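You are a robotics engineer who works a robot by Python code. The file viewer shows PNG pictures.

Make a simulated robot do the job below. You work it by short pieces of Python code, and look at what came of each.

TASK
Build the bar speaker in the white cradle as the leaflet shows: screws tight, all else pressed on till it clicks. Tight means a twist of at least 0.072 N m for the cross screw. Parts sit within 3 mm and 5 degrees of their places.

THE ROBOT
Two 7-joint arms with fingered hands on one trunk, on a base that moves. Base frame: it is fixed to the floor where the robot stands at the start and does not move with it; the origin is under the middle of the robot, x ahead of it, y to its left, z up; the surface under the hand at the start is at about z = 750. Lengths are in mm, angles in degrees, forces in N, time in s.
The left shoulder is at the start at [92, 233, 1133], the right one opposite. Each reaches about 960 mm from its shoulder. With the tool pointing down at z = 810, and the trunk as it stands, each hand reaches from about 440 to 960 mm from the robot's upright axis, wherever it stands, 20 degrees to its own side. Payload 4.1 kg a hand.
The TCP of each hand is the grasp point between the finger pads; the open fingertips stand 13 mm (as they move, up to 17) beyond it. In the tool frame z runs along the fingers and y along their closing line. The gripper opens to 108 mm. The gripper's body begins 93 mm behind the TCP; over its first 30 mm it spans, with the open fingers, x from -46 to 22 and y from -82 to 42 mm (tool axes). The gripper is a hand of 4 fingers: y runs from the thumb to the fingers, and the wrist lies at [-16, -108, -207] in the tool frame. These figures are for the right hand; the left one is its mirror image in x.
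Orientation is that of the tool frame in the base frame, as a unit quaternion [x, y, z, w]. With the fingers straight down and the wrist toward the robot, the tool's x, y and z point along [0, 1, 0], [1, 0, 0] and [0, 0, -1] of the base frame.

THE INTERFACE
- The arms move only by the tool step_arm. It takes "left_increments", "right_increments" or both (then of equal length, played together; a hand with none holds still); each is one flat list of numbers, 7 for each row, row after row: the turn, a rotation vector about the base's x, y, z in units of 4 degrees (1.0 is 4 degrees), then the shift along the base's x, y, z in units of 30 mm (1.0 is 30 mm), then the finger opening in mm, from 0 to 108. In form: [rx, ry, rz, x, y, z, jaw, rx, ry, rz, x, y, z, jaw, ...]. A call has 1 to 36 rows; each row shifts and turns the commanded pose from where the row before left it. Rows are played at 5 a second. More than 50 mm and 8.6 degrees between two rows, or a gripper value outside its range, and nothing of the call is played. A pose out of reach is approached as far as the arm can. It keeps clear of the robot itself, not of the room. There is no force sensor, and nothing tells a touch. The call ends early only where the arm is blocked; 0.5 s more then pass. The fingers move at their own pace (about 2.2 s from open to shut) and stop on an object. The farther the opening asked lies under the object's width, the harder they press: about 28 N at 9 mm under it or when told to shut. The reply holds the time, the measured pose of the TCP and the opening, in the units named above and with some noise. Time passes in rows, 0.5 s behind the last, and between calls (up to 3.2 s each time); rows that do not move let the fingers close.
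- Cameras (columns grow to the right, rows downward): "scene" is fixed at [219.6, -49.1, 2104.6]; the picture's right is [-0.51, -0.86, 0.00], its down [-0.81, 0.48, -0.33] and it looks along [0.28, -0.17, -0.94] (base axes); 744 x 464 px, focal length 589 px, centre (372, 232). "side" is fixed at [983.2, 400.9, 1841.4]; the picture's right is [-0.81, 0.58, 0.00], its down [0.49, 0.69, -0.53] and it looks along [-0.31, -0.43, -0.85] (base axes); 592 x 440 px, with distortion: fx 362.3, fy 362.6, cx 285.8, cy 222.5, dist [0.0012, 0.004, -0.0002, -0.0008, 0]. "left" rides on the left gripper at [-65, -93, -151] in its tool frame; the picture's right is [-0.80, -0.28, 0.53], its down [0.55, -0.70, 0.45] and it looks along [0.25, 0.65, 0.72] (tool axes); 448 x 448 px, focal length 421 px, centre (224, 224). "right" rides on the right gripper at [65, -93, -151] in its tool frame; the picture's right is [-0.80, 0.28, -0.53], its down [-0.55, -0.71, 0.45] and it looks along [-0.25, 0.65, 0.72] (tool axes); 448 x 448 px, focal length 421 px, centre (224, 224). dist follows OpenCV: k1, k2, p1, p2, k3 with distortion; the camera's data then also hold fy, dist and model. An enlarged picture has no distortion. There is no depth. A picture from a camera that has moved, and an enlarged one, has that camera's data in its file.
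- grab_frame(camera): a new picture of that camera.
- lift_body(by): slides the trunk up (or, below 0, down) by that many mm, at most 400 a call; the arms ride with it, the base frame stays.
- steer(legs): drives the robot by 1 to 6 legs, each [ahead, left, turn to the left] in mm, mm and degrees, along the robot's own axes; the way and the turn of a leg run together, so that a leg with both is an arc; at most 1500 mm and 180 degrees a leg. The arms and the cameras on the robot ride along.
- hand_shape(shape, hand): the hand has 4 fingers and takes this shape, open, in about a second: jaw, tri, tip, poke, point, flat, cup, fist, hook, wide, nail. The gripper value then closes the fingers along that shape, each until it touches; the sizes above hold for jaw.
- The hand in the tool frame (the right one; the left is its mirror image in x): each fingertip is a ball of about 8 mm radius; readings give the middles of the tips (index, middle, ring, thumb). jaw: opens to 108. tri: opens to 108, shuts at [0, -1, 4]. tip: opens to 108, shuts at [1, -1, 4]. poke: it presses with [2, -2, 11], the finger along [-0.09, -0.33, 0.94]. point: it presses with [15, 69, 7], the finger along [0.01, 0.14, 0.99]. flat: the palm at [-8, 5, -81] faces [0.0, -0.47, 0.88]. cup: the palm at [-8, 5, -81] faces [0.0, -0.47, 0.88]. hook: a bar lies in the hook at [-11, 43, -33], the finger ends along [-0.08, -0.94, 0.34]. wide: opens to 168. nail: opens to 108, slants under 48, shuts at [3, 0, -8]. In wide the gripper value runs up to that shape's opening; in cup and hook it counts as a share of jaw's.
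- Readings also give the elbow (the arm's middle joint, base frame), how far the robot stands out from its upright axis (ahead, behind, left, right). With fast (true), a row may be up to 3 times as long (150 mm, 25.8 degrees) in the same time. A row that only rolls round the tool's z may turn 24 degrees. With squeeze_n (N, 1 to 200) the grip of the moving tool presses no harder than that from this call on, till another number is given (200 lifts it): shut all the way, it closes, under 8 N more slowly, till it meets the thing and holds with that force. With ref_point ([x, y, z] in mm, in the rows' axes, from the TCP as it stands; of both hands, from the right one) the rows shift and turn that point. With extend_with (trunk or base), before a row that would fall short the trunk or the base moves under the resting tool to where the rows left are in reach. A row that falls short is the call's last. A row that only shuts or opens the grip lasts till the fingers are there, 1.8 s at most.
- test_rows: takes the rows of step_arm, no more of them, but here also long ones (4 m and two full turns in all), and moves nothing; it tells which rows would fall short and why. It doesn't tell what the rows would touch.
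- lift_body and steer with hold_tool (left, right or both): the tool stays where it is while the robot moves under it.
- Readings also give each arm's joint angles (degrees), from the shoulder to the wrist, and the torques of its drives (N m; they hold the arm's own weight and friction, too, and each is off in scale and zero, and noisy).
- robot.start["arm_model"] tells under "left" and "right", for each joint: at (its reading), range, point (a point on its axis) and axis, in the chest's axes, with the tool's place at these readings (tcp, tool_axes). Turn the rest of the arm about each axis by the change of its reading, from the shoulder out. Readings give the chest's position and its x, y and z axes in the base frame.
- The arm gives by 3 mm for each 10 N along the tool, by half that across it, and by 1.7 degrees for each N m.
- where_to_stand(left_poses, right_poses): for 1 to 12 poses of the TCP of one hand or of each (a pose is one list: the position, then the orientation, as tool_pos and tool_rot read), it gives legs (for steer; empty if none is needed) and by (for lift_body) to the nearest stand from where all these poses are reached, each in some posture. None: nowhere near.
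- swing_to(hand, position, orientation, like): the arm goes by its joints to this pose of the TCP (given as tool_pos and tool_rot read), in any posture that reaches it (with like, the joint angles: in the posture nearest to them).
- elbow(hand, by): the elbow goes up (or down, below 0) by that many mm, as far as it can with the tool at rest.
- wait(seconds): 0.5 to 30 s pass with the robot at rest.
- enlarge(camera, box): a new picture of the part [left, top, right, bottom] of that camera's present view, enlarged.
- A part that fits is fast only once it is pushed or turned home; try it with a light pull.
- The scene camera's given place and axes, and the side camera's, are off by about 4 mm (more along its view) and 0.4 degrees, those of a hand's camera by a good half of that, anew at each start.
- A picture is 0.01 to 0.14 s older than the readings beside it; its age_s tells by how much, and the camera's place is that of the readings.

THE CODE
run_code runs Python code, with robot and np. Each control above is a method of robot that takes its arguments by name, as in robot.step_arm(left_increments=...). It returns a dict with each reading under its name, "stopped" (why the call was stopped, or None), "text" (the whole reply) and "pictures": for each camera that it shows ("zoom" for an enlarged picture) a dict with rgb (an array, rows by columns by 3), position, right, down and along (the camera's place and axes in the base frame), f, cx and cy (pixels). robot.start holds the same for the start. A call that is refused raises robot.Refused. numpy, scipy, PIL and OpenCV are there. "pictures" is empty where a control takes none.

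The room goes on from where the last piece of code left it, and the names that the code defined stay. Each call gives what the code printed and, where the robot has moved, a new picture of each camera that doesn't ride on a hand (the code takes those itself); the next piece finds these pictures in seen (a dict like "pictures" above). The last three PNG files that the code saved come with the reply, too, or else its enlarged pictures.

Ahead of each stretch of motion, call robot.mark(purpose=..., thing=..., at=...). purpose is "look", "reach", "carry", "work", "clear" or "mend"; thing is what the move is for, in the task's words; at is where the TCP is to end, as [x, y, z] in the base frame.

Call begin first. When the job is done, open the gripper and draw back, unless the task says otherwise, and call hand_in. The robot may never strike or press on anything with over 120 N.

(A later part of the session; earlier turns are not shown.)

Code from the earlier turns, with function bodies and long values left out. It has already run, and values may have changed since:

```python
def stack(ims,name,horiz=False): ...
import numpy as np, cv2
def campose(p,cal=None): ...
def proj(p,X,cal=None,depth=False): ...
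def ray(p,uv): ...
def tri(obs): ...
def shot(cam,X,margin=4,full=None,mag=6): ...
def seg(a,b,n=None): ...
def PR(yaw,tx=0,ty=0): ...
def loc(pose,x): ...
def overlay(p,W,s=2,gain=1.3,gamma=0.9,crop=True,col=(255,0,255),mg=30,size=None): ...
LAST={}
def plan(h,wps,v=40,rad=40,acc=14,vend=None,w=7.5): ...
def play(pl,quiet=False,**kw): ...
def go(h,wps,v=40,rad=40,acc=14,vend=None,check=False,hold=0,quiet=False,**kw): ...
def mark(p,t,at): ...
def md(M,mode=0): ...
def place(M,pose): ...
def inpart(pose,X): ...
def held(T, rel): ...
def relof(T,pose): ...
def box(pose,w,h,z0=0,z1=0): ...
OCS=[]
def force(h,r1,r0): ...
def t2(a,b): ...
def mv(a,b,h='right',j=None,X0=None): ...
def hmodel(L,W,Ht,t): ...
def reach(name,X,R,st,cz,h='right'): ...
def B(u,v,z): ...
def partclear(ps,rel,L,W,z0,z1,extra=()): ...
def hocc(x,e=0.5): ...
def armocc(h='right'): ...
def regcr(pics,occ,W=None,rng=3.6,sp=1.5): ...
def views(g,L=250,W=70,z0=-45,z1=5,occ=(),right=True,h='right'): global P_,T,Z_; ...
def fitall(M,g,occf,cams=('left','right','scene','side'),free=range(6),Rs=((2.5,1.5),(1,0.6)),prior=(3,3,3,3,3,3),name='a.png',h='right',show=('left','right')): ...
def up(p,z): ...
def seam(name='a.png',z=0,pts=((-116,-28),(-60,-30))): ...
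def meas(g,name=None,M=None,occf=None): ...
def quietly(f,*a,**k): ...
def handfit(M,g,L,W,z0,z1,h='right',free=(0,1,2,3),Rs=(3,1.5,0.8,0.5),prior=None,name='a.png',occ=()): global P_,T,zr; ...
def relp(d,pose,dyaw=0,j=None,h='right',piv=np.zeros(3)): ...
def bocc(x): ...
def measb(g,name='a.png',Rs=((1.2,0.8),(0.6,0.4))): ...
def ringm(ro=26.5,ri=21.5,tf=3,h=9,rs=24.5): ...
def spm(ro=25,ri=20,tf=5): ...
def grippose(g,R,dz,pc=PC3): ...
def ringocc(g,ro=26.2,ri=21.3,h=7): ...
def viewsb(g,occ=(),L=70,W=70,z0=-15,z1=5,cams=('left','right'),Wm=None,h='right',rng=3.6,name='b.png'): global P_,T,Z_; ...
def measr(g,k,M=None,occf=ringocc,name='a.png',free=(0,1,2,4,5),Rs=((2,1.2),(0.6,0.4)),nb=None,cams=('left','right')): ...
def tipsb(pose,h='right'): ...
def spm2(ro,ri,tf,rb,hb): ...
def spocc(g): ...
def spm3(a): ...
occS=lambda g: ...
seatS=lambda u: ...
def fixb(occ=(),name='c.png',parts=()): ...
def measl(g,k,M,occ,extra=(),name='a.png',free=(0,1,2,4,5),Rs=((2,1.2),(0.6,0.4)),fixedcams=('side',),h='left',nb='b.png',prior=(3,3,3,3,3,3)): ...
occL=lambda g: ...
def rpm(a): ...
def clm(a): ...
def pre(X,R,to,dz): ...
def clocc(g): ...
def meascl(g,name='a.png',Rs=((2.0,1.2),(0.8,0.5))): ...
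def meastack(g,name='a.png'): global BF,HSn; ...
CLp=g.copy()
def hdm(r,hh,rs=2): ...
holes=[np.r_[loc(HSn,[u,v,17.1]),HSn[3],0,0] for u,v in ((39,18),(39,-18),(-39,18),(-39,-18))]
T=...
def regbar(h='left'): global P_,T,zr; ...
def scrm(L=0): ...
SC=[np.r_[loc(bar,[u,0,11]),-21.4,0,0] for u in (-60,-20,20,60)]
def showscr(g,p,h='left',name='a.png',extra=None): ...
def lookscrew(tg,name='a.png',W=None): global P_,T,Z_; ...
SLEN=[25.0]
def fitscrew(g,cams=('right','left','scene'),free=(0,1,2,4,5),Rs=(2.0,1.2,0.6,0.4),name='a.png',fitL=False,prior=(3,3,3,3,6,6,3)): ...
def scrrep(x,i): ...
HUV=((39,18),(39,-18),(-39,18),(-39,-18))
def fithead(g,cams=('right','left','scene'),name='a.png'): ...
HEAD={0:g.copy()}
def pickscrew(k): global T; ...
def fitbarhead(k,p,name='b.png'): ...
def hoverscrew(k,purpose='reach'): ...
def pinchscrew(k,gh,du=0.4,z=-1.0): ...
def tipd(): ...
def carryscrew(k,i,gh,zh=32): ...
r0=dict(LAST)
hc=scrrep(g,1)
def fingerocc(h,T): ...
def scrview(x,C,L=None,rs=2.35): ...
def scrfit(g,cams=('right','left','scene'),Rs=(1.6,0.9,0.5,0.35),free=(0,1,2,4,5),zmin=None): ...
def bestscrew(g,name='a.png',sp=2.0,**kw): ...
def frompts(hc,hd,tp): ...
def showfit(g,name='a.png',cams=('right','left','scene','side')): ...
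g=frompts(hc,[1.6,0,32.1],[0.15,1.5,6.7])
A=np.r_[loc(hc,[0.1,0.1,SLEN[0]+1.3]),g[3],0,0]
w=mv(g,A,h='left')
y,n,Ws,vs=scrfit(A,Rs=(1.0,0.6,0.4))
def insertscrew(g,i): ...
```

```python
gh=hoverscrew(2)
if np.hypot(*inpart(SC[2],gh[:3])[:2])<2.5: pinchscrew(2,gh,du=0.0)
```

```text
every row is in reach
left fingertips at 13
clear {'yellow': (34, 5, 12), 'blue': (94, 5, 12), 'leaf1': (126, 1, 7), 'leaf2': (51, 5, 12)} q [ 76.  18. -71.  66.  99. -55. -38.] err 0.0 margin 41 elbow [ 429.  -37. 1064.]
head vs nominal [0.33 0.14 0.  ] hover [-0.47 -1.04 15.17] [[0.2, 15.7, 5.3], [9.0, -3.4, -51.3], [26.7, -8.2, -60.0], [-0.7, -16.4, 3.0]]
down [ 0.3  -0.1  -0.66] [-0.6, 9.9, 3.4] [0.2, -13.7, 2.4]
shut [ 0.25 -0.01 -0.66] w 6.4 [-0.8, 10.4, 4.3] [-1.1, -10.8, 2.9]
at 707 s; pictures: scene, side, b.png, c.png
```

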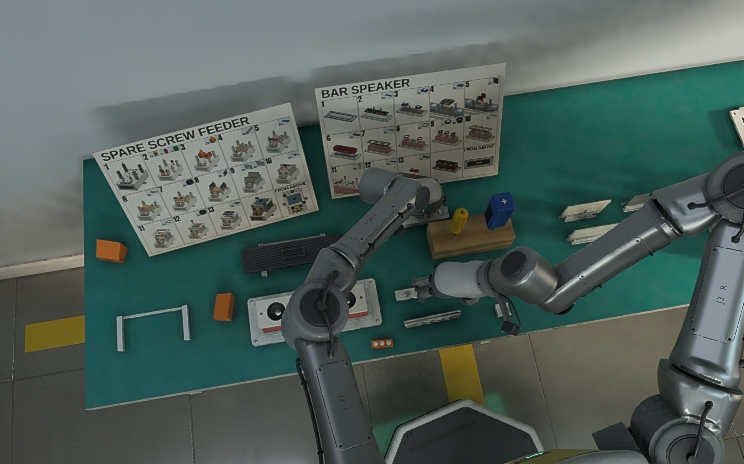

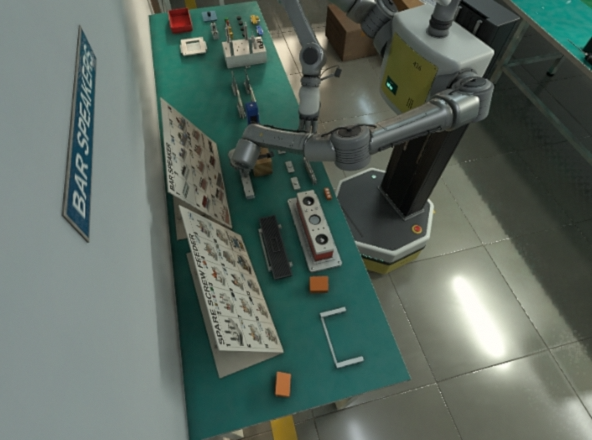

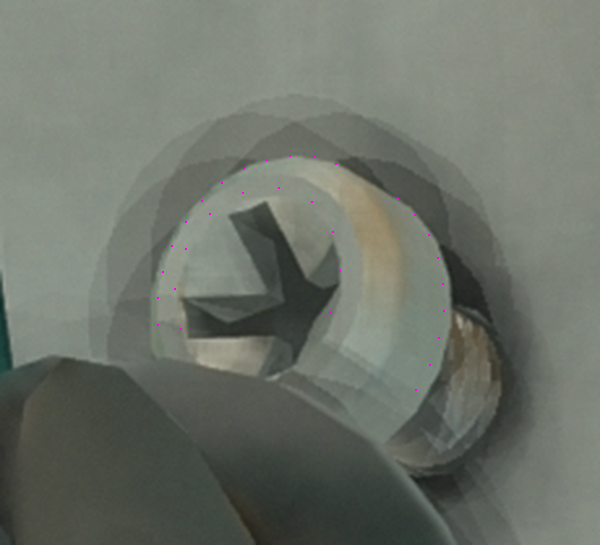

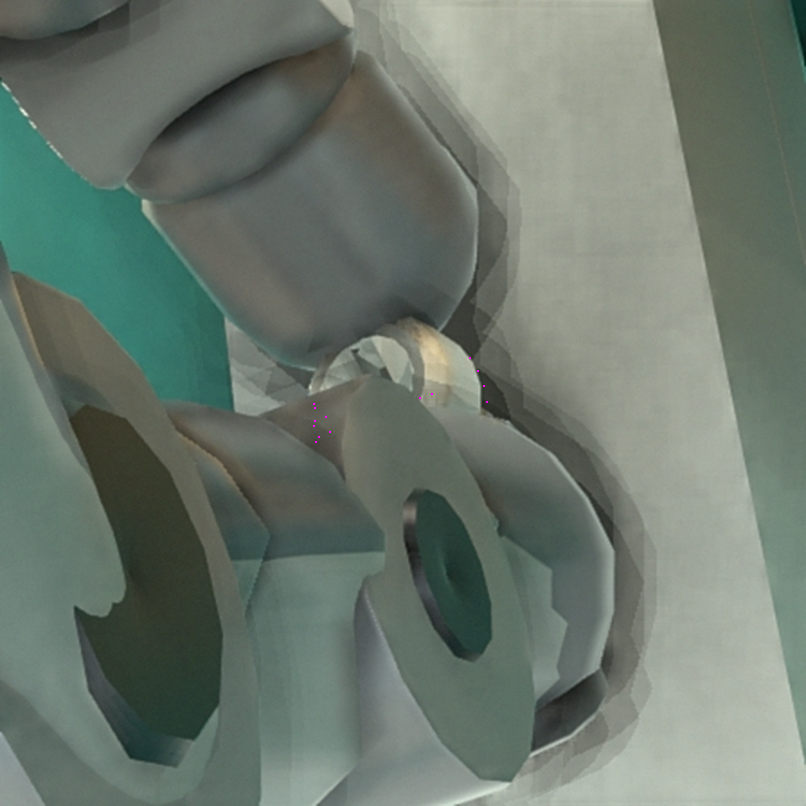

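```python
relsc=relof(T,gh)
tg=carryscrew(2,2,gh,zh=31);r0=dict(LAST)
quietly(lookscrew,tg,None);g=held(T,relsc);y,n,Ws,vs=scrfit(np.r_[g[:4],0,2.5],Rs=(1.5,1.0,0.6,0.4));hc=scrrep(y,2);print(n,inpart(hc,g[:3]));showfit(y,'a.png')
```

```text
lifted, tip distance 21.200000000000003
every row is in reach
left fingertips at 14
clear {'yellow': (36, 5, 0), 'blue': (97, 5, 0), 'leaf1': (125, 1, 3), 'leaf2': (55, 5, 0)} q [ 61.  68. -61. 104. 114. -62. -51.] err 0.0 margin 40 elbow [ 338.  284. 1120.]
tip distance 21.200000000000003
head [ 0.77  0.01 31.72] tip [-0.26  0.31  6.23] tilt [0.7 2.3]
[24, 2, 38] [ 0.32  0.23 30.94]
at 712 s; pictures: scene, side, a.png
```

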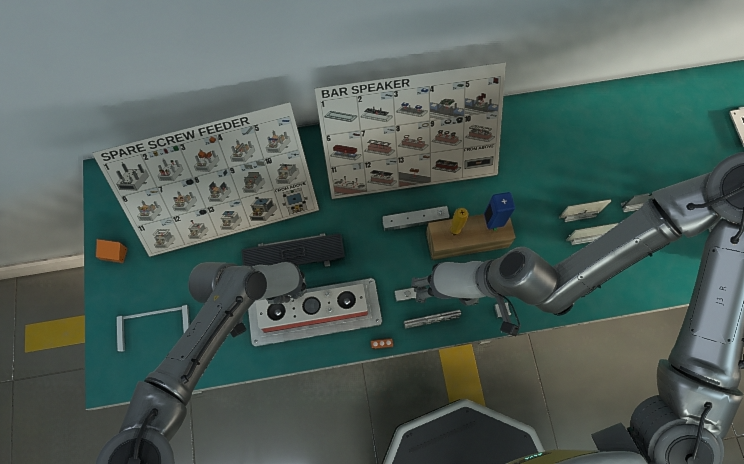

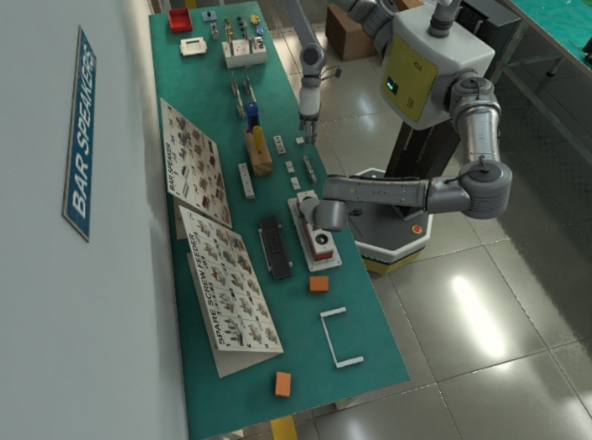

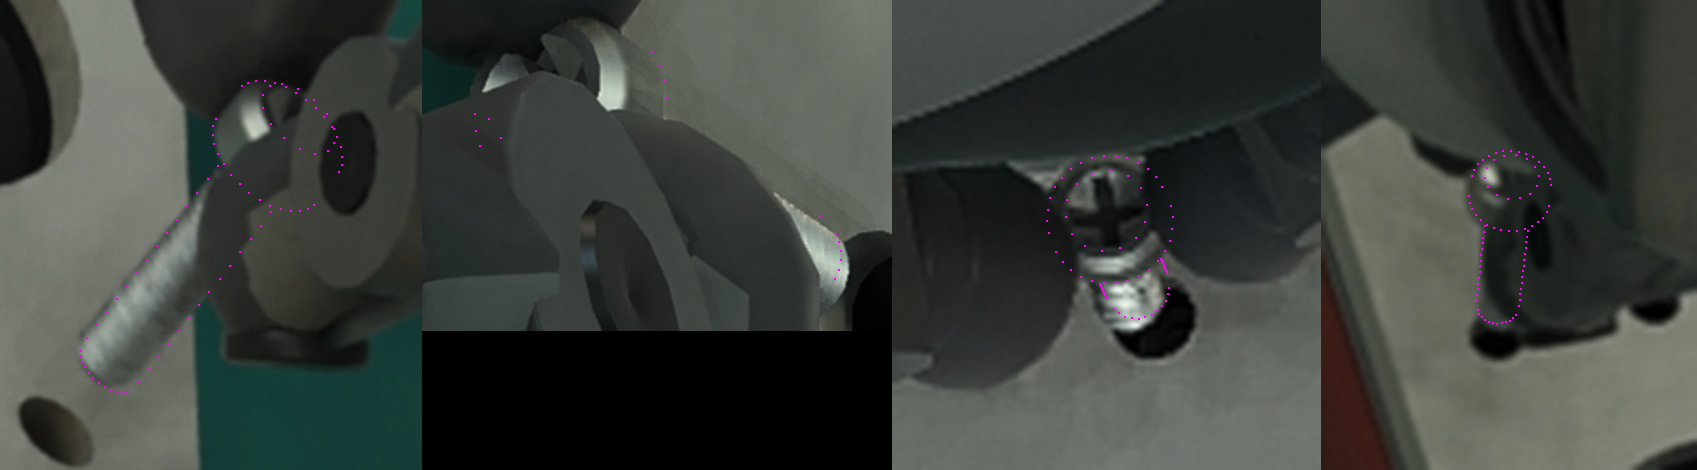

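```python
g=frompts(hc,[0.6,0,31.5],[-0.7,-0.15,6.0])
A=np.r_[loc(hc,[0.1,0.1,SLEN[0]+1.3]),g[3],0,0];w=mv(g,A,h='left')
go('left',[w],v=4,vend=2,quiet=True)
quietly(lookscrew,A,None);y,n,Ws,vs=scrfit(A,Rs=(1.0,0.6,0.4));scrrep(y,2);print(n);showfit(y,'a.png')
```

```text
head [ 0.66  0.71 27.13] tip [0.18 0.72 1.63] tilt [0.  1.1]
[32, 6, 24]
at 713 s; pictures: scene, side, a.png
```

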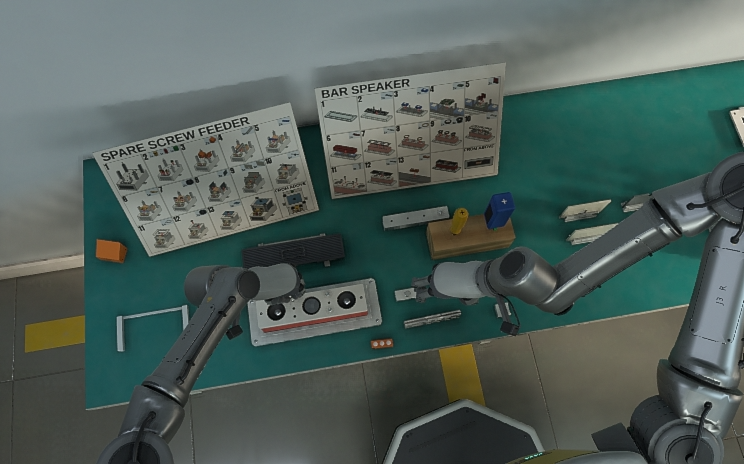

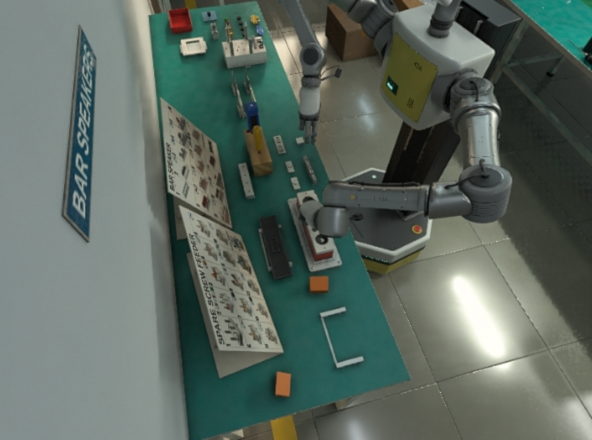

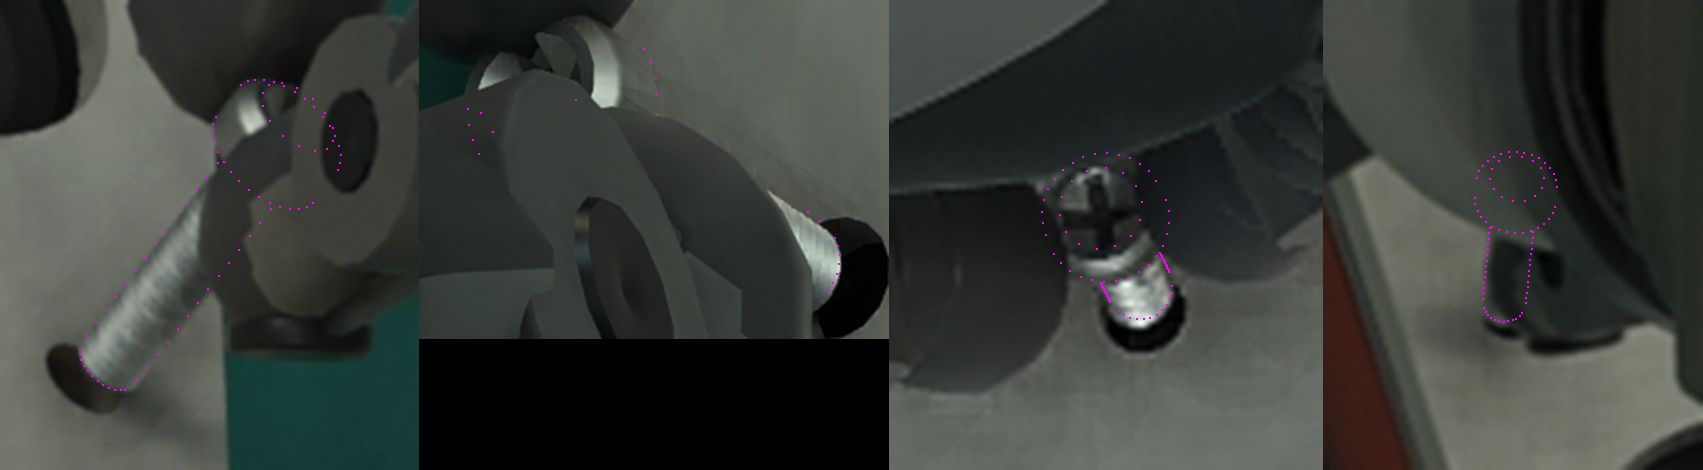

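```python
A=np.r_[loc(hc,[0.1,0.0,SLEN[0]+0.7]),g[3],0,0];w=mv(y,A,h='left')
play({'left':[w]},quiet=True)
quietly(lookscrew,A,None);y,n,Ws,vs=scrfit(A,Rs=(1.0,0.6,0.4));scrrep(y,2);print(n);showfit(y,'c.png')
if np.hypot(*inpart(hc,loc(y,[0,0,-SLEN[0]]))[:2])<0.6: insertscrew(y,2)
```

```text
head [-0.16  0.57 26.15] tip [0.06 0.53 0.64] tilt [-0.1 -0.5]
[36, 4, 27]
[ 0.3 -1.   1. ] tip distance 21.200000000000003
head [ 0.19  0.2  12.43] tip [  0.19   0.2  -13.09] tilt [0. 0.]
head [-0.02  0.54  7.49] tip [ -0.02   0.54 -18.02] tilt [0. 0.]
at 717 s; pictures: scene, side, c.png, b.png, a.png
```

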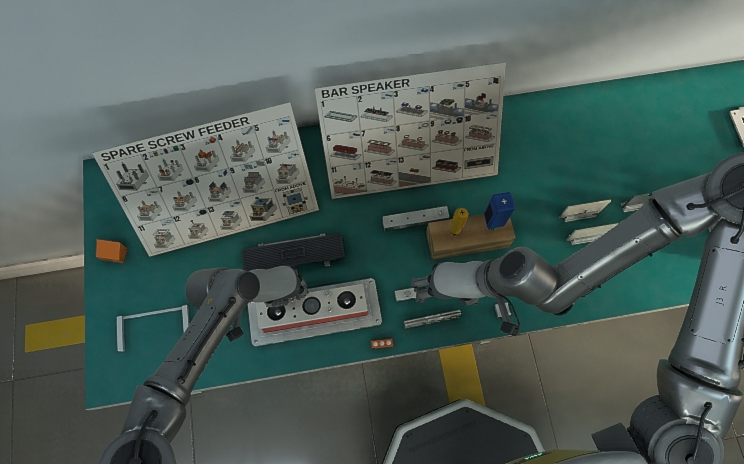

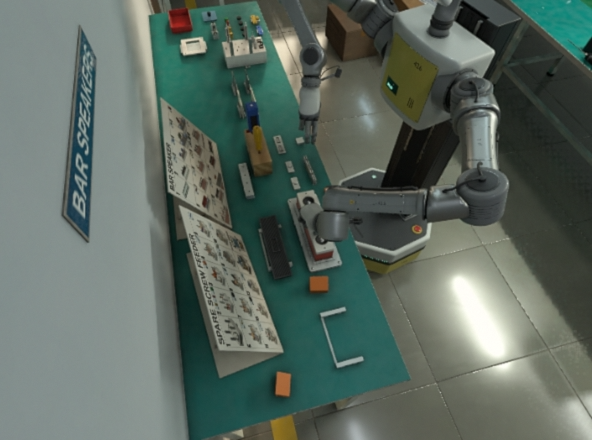

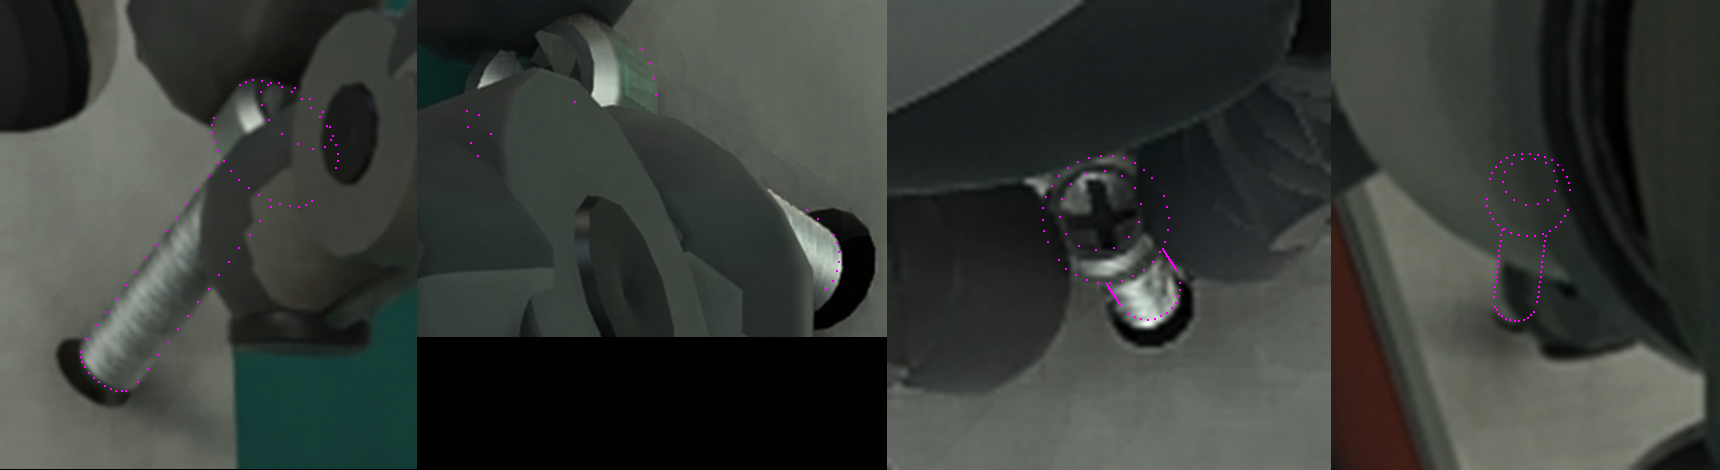

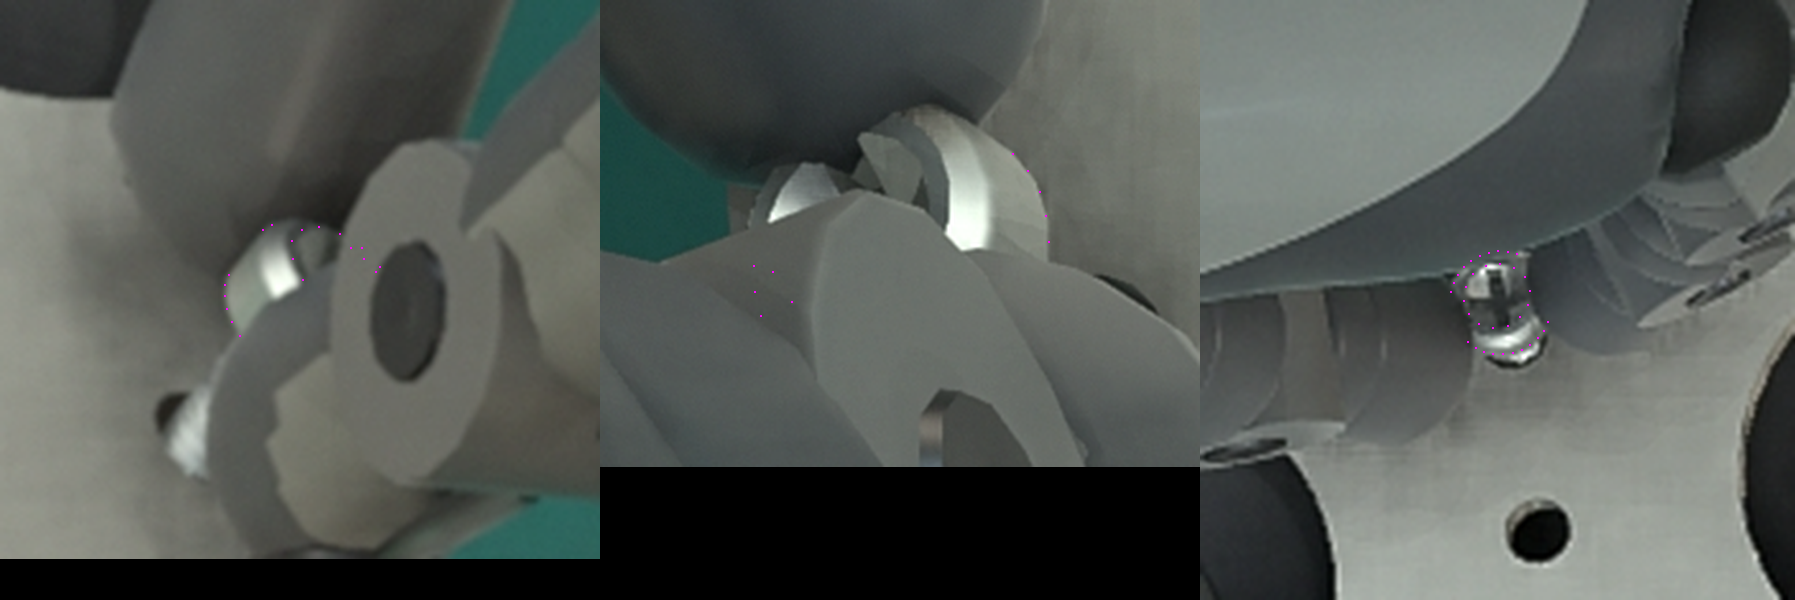

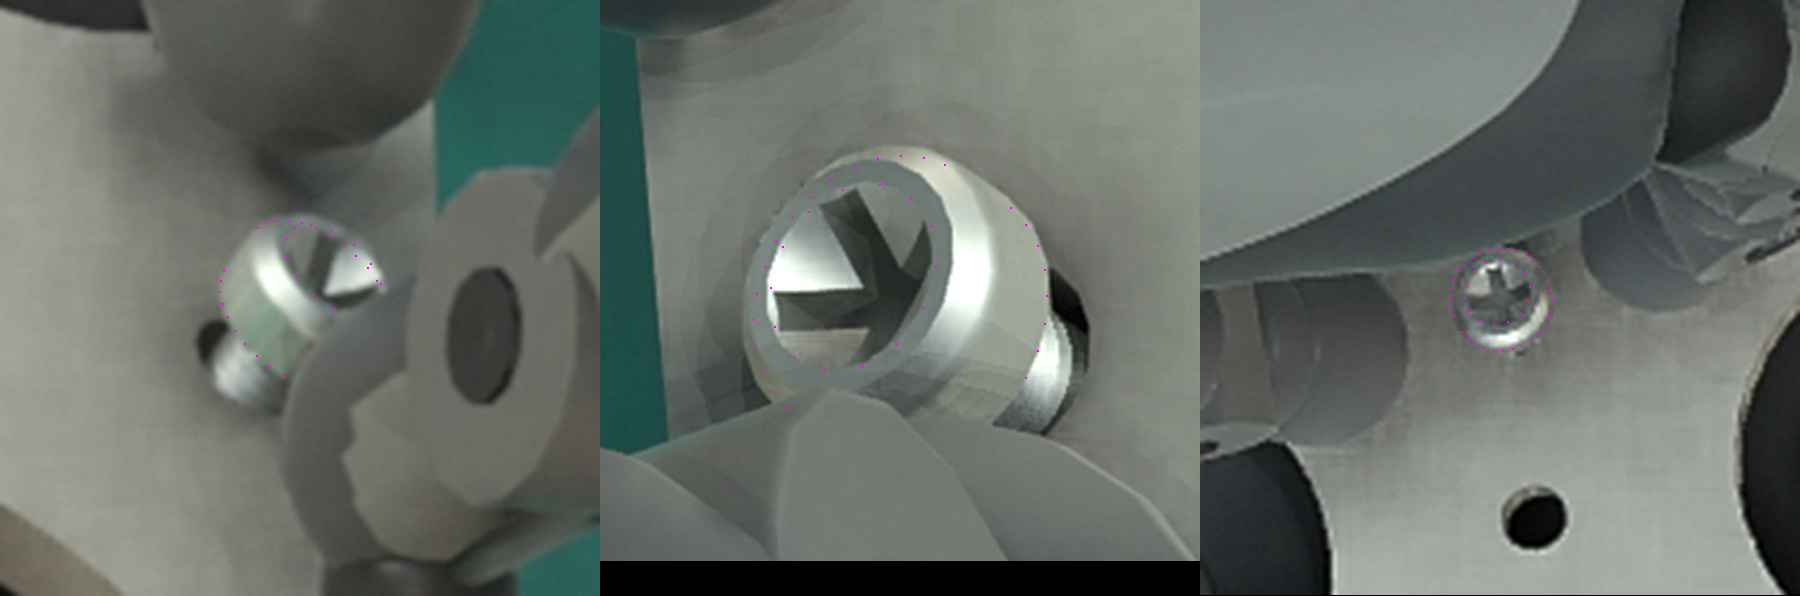

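```python
gh=hoverscrew(3)
if np.hypot(*inpart(SC[3],gh[:3])[:2])<2.5: pinchscrew(3,gh,du=0.0,z=-1.2)
```

```text
every row is in reach
left fingertips at 14
clear {'yellow': (15, 5, 13), 'blue': (60, 5, 13), 'leaf1': (126, 1, 7), 'leaf2': (51, 5, 13)} q [ 77.  13. -70.  63.  97. -55. -35.] err 0.0 margin 36 elbow [ 422.  -68. 1061.]
head vs nominal [0.28 0.09 0.  ] hover [-0.83 -0.34 16.19] [[-0.8, 15.7, 3.9], [9.3, -4.3, -51.0], [26.5, -6.8, -58.9], [-0.9, -16.2, 2.4]]
down [ 0.79  0.26 -1.12] [-1.5, 14.0, 5.6] [0.4, -15.3, 2.9]
corr [ 0.04 -0.08 -1.88]
shut [-0.45 -0.29 -1.8 ] w 8.1 [-0.9, 10.8, 4.3] [-1.9, -11.1, 2.4]
at 724 s; pictures: scene, side, b.png, c.png
```

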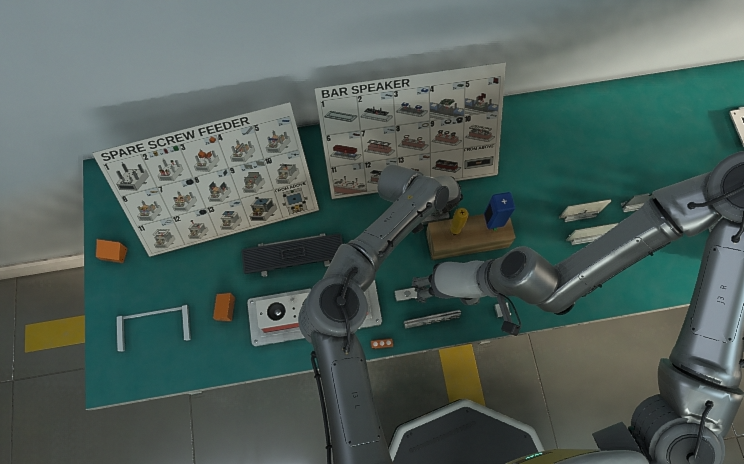

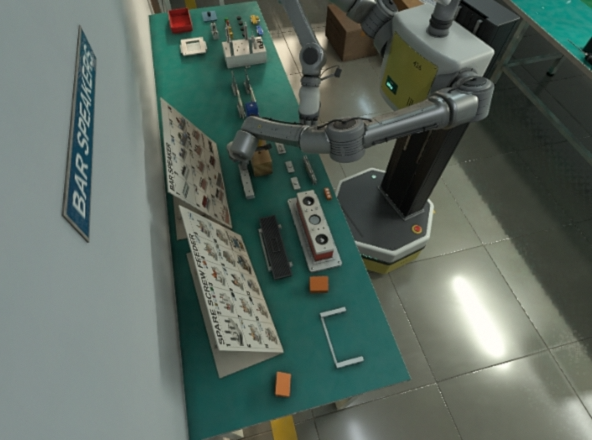

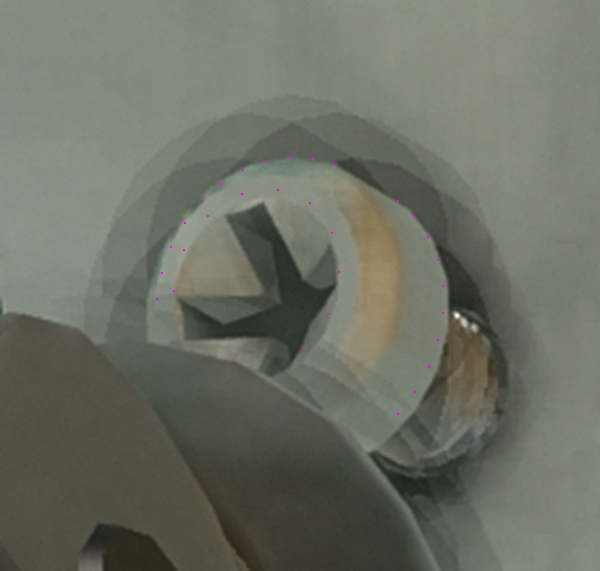

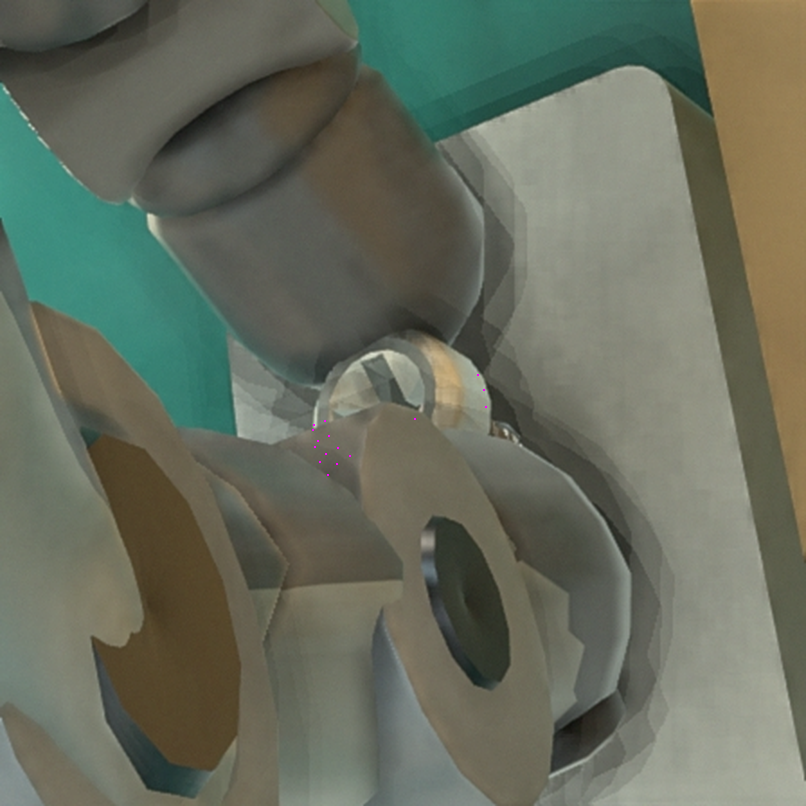

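```python
relsc=relof(T,gh)
tg=carryscrew(3,3,gh,zh=31);r0=dict(LAST)
quietly(lookscrew,tg,None);g=held(T,relsc);y,n,Ws,vs=scrfit(np.r_[g[:4],0,2.5],Rs=(1.5,1.0,0.6,0.4));hc=scrrep(y,3);print(n,inpart(hc,g[:3]));showfit(y,'a.png')
```

```text
lifted, tip distance 21.9
every row is in reach
left fingertips at 15
clear {'yellow': (16, 5, 0), 'blue': (62, 5, 0), 'leaf1': (127, 1, 4), 'leaf2': (55, 5, 0)} q [ 59.  73. -61. 111. 114. -59. -50.] err 0.0 margin 33 elbow [ 315.  307. 1129.]
tip distance 21.9
head [ 1.55  0.02 32.36] tip [-0.07  0.63  6.91] tilt [1.4 3.6]
[35, 0, 18] [ 0.33  0.59 31.95]
at 729 s; pictures: scene, side, a.png
```

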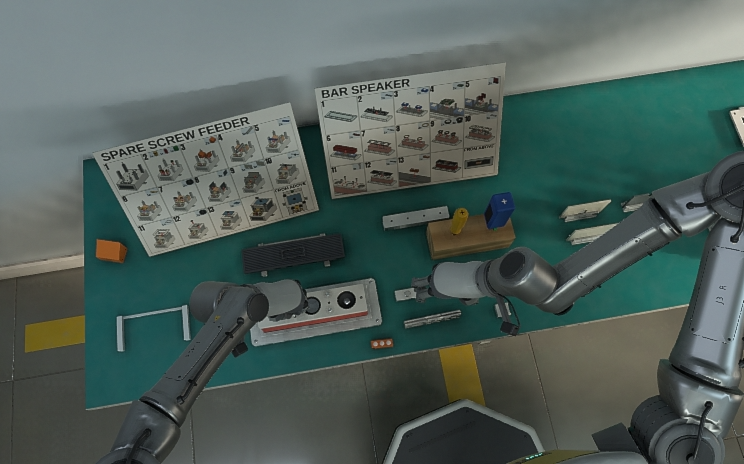

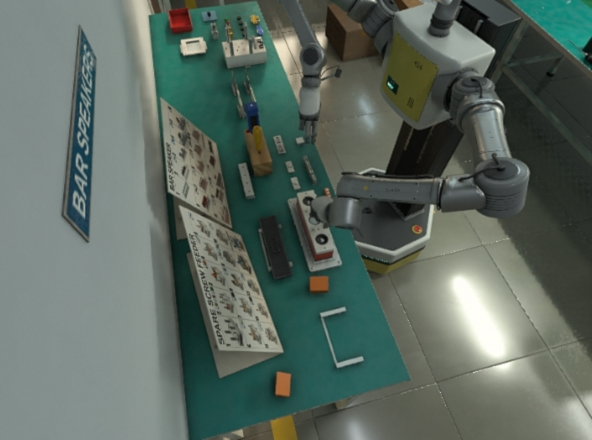

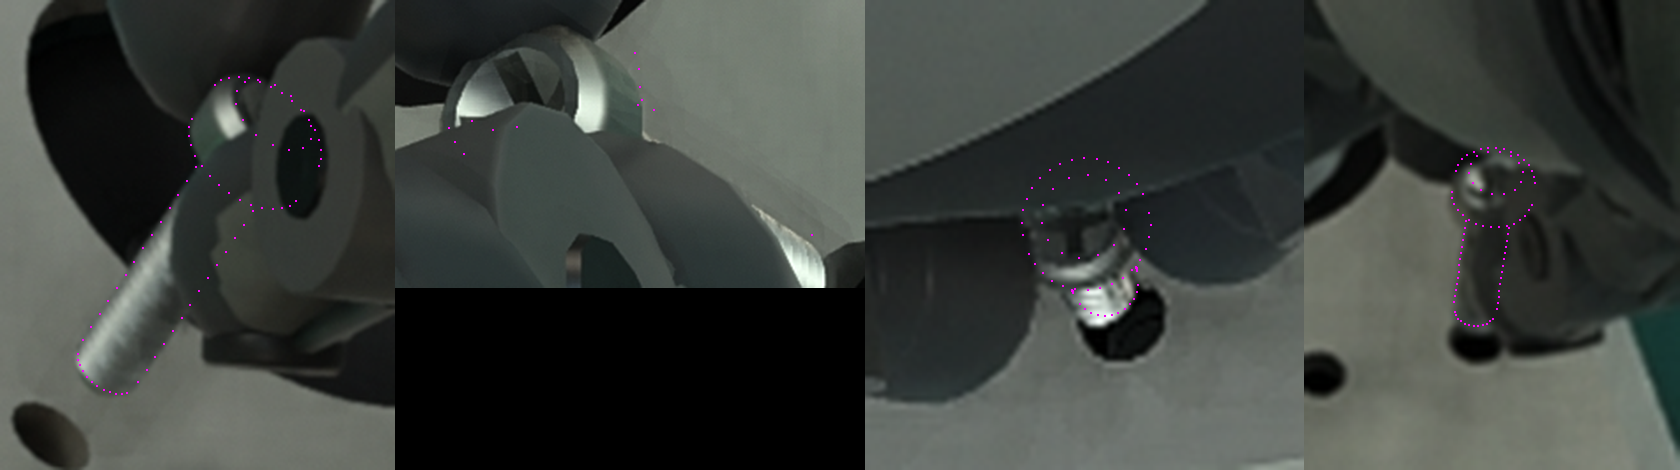

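```python
g=frompts(hc,[0.9,0.2,32.0],[-0.5,0.5,6.55])
A=np.r_[loc(hc,[0.0,0.0,SLEN[0]+1.0]),g[3],0,0];w=mv(g,A,h='left')
go('left',[w],v=4,vend=2,quiet=True)
quietly(lookscrew,A,None);y,n,Ws,vs=scrfit(A,Rs=(1.0,0.6,0.4));scrrep(y,3);print(n);showfit(y,'c.png')
if np.hypot(*inpart(hc,loc(y,[0,0,-SLEN[0]]))[:2])<0.6 and n[0]>20: insertscrew(y,3)
```

```text
head [ 0.74 -0.14 26.15] tip [ 0.16 -0.39  0.65] tilt [-0.6  1.3]
[23, 2, 43]
[ 0.4 -0.8  0. ] tip distance 21.9
head [ 0.58 -0.87 13.04] tip [  0.58  -0.87 -12.47] tilt [0. 0.]
head [0.04 0.44 7.73] tip [  0.04   0.44 -17.78] tilt [0. 0.]
at 733 s; pictures: scene, side, c.png, b.png, a.png
```

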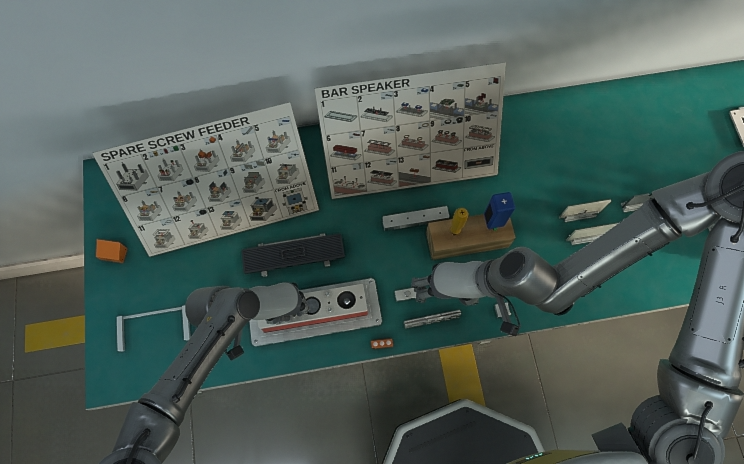

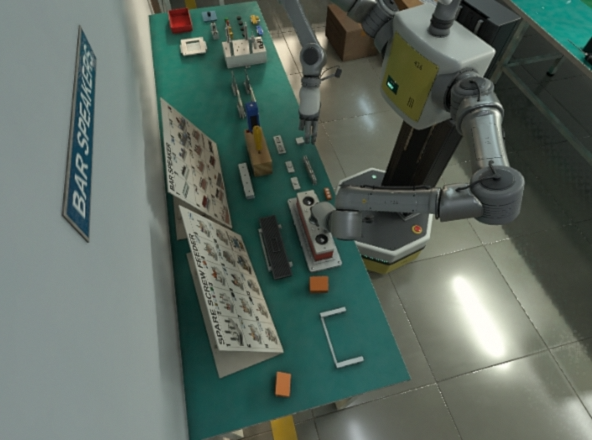

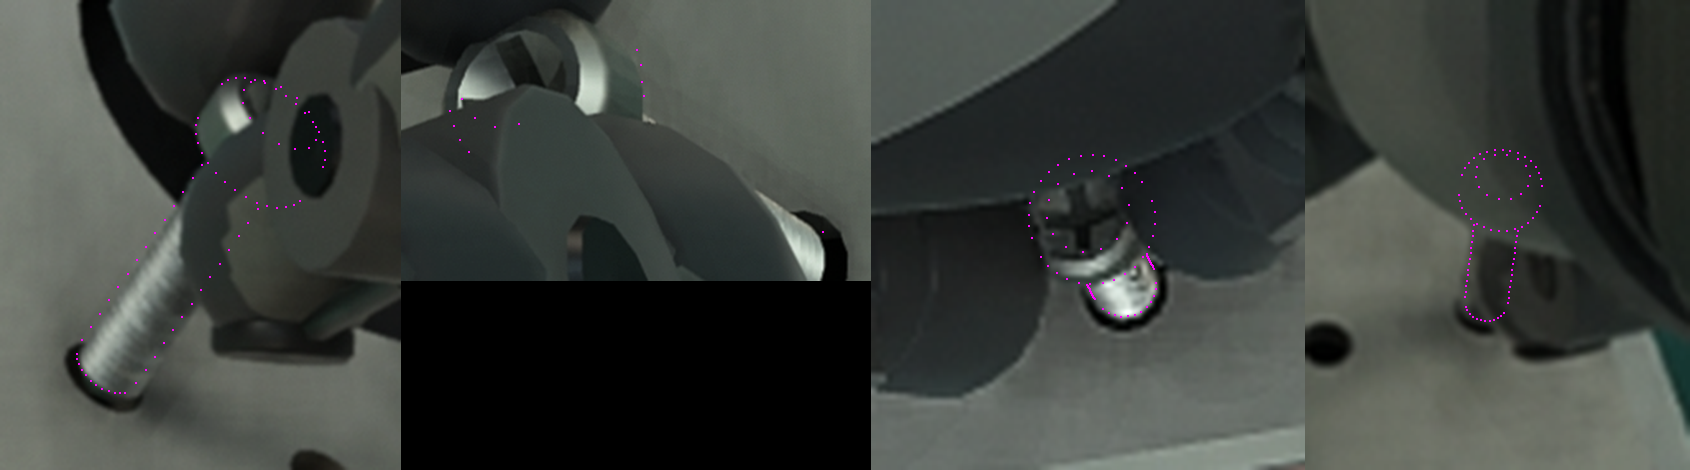

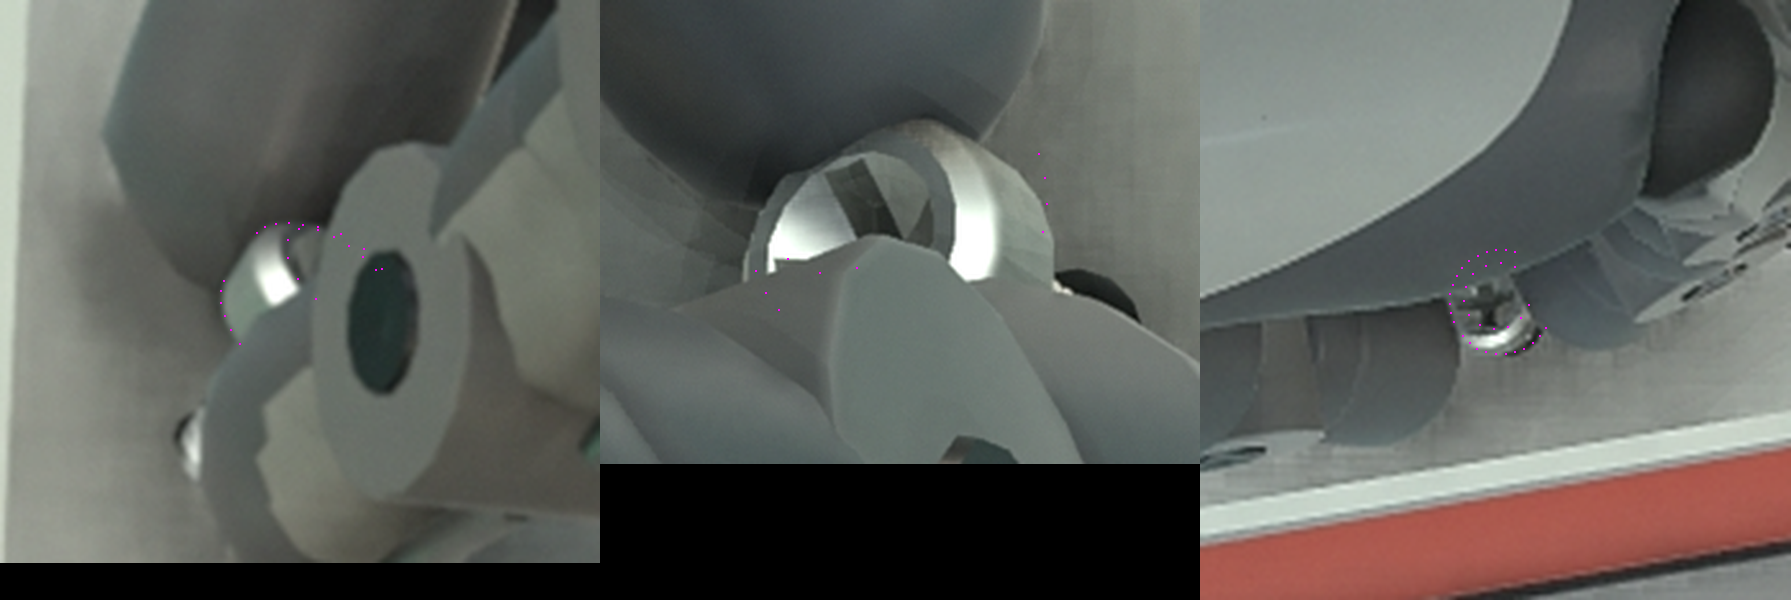

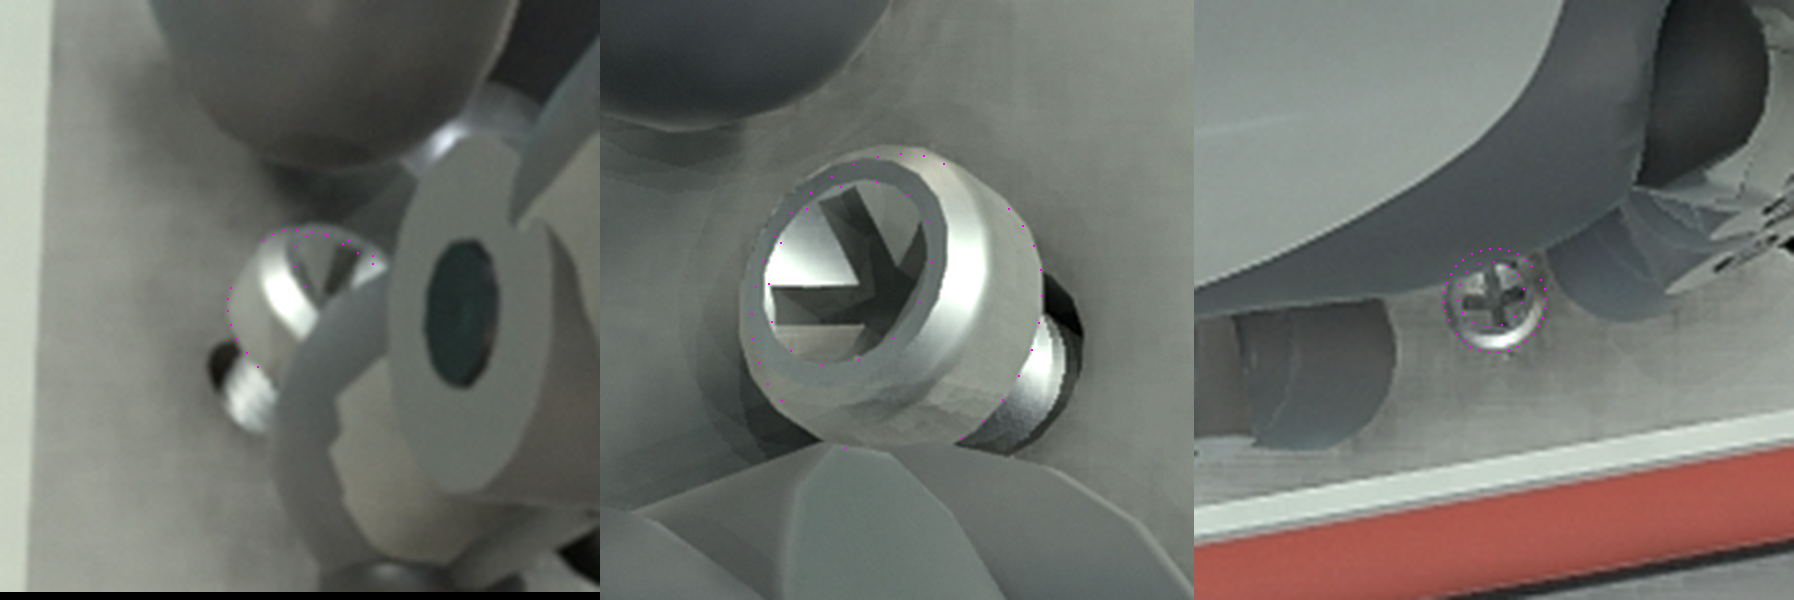

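```python
dr=np.array([474,-528.4,969,-21.4,0,0.])
a=shot('scene',box(dr,50,70,-155,3));b_=shot('side',box(dr,50,70,-155,3))
stack([overlay(a,place(md(seg((0,0,0),(0,0,-150),16),0),dr),size=850,gain=1.9,mg=90),overlay(b_,place(md(seg((0,0,0),(0,0,-150),16),0),dr),size=850,gain=1.9,mg=70)],'a.png',True)
import glob;print(len(glob.glob('pics/*')))
```

```text
10136
at 733 s; pictures: a.png
```

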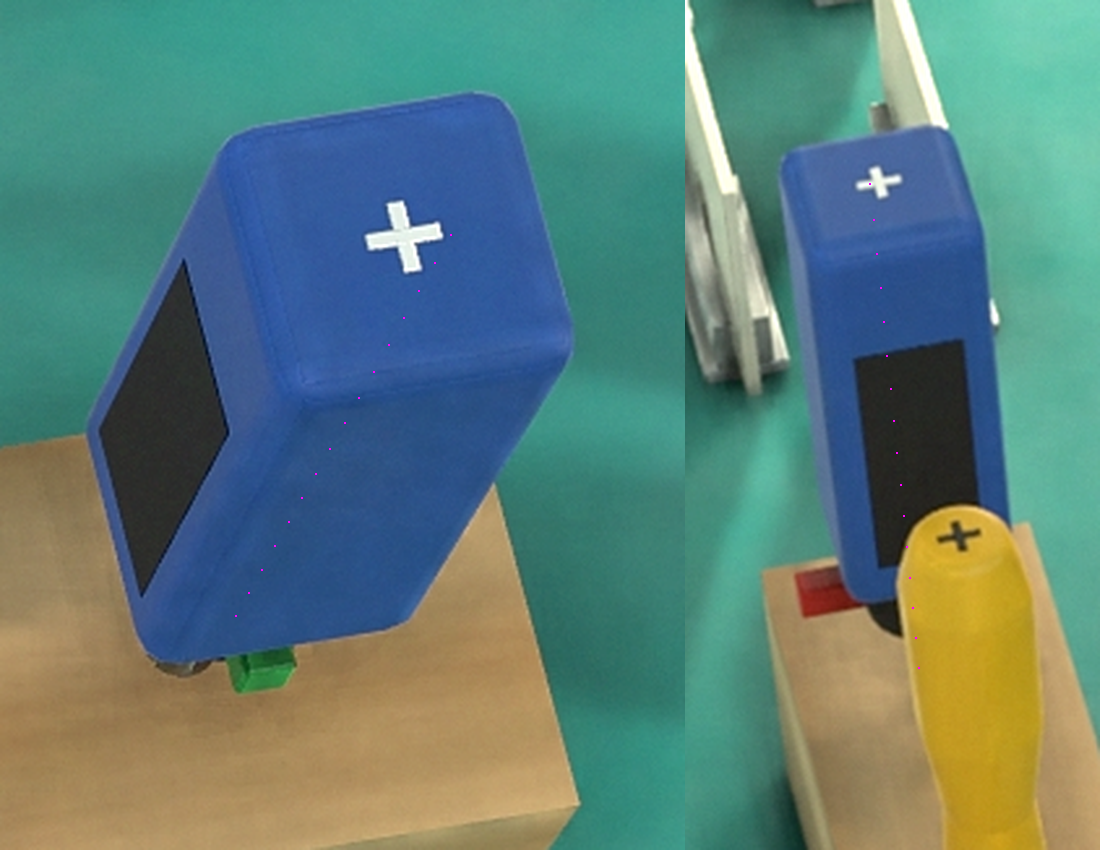

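```python
def blob(p,mask,near):
    n,lab,st,ce=cv2.connectedComponentsWithStats(mask.astype(np.uint8));ok=[i for i in range(1,n) if st[i,4]>40]
    i=min(ok,key=lambda i:np.linalg.norm(ce[i]-near));return lab==i,ce[i]+0.5
def cross(p,g):
    im=p['rgb'].astype(float);c=proj(p,g[:3]);m=(im.min(2)>0.55*im.max(2))&(im.sum(2)>np.percentile(im.sum(2),60))
    yy,xx=np.mgrid[:im.shape[0],:im.shape[1]];m&=np.hypot(xx-c[0],yy-c[1])<12*p['f']/np.linalg.norm(g[:3]-campose(p)[0])
    return blob(p,m,c)[1]
Xt,e=tri([(a,cross(a,dr)),(b_,cross(b_,dr))]);print(Xt,e)
def padc(p,near):
    im=p['rgb'].astype(float);m=(im.max(2)<45)&(im[...,2]<im[...,0]+14);bm,c=blob(p,m,proj(p,near))
    cn=max(cv2.findContours(bm.astype(np.uint8),cv2.RETR_EXTERNAL,cv2.CHAIN_APPROX_NONE)[0],key=len);return cv2.approxPolyDP(cn,3,True)[:,0]+0.5
dr=np.r_[Xt,-21.4,0,0]
pa=padc(a,loc(dr,[-20,0,-65]));pb=padc(b_,loc(dr,[-20,0,-55]));print(pa,pb)
def onplane(p,uv,g,ax,val):
    C=inpart(g,campose(p)[0]);d=ray(p,uv)@PR(*g[3:6]);return C+d*((val-C[ax])/d[...,ax])[...,None]
for w_ in (-19,-20):print(onplane(a,pa,dr,0,w_).round(1).tolist(),'\n   ',onplane(b_,pb,dr,0,w_).round(1).tolist())
```

```text
[ 475.84 -520.39  975.74] [0.33 0.33]
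[[306.5 175.5]
 [275.5 235.5]
 [290.5 297.5]
 [322.5 238.5]] [[323.5 188.5]
 [284.5 195.5]
 [293.5 272.5]
 [299.5 273.5]
 [304.5 258.5]
 [313.5 251.5]
 [331.5 250.5]]
[[-19.0, 14.7, -40.3], [-19.0, 15.4, -102.0], [-19.0, -9.5, -102.8], [-19.0, -9.9, -40.5]] 
    [[-19.0, -12.4, -33.1], [-19.0, 11.6, -33.3], [-19.0, 11.1, -94.9], [-19.0, 7.4, -96.6], [-19.0, 3.3, -85.2], [-19.0, -2.7, -80.8], [-19.0, -14.0, -82.6]]
[[-20.0, 13.4, -36.8], [-20.0, 14.1, -98.2], [-20.0, -10.8, -99.1], [-20.0, -11.1, -36.9]] 
    [[-20.0, -12.3, -32.2], [-20.0, 11.7, -32.4], [-20.0, 11.2, -94.0], [-20.0, 7.5, -95.7], [-20.0, 3.5, -84.2], [-20.0, -2.6, -79.9], [-20.0, -13.9, -81.6]]
at 733 s; pictures: none, as the robot has not moved
```

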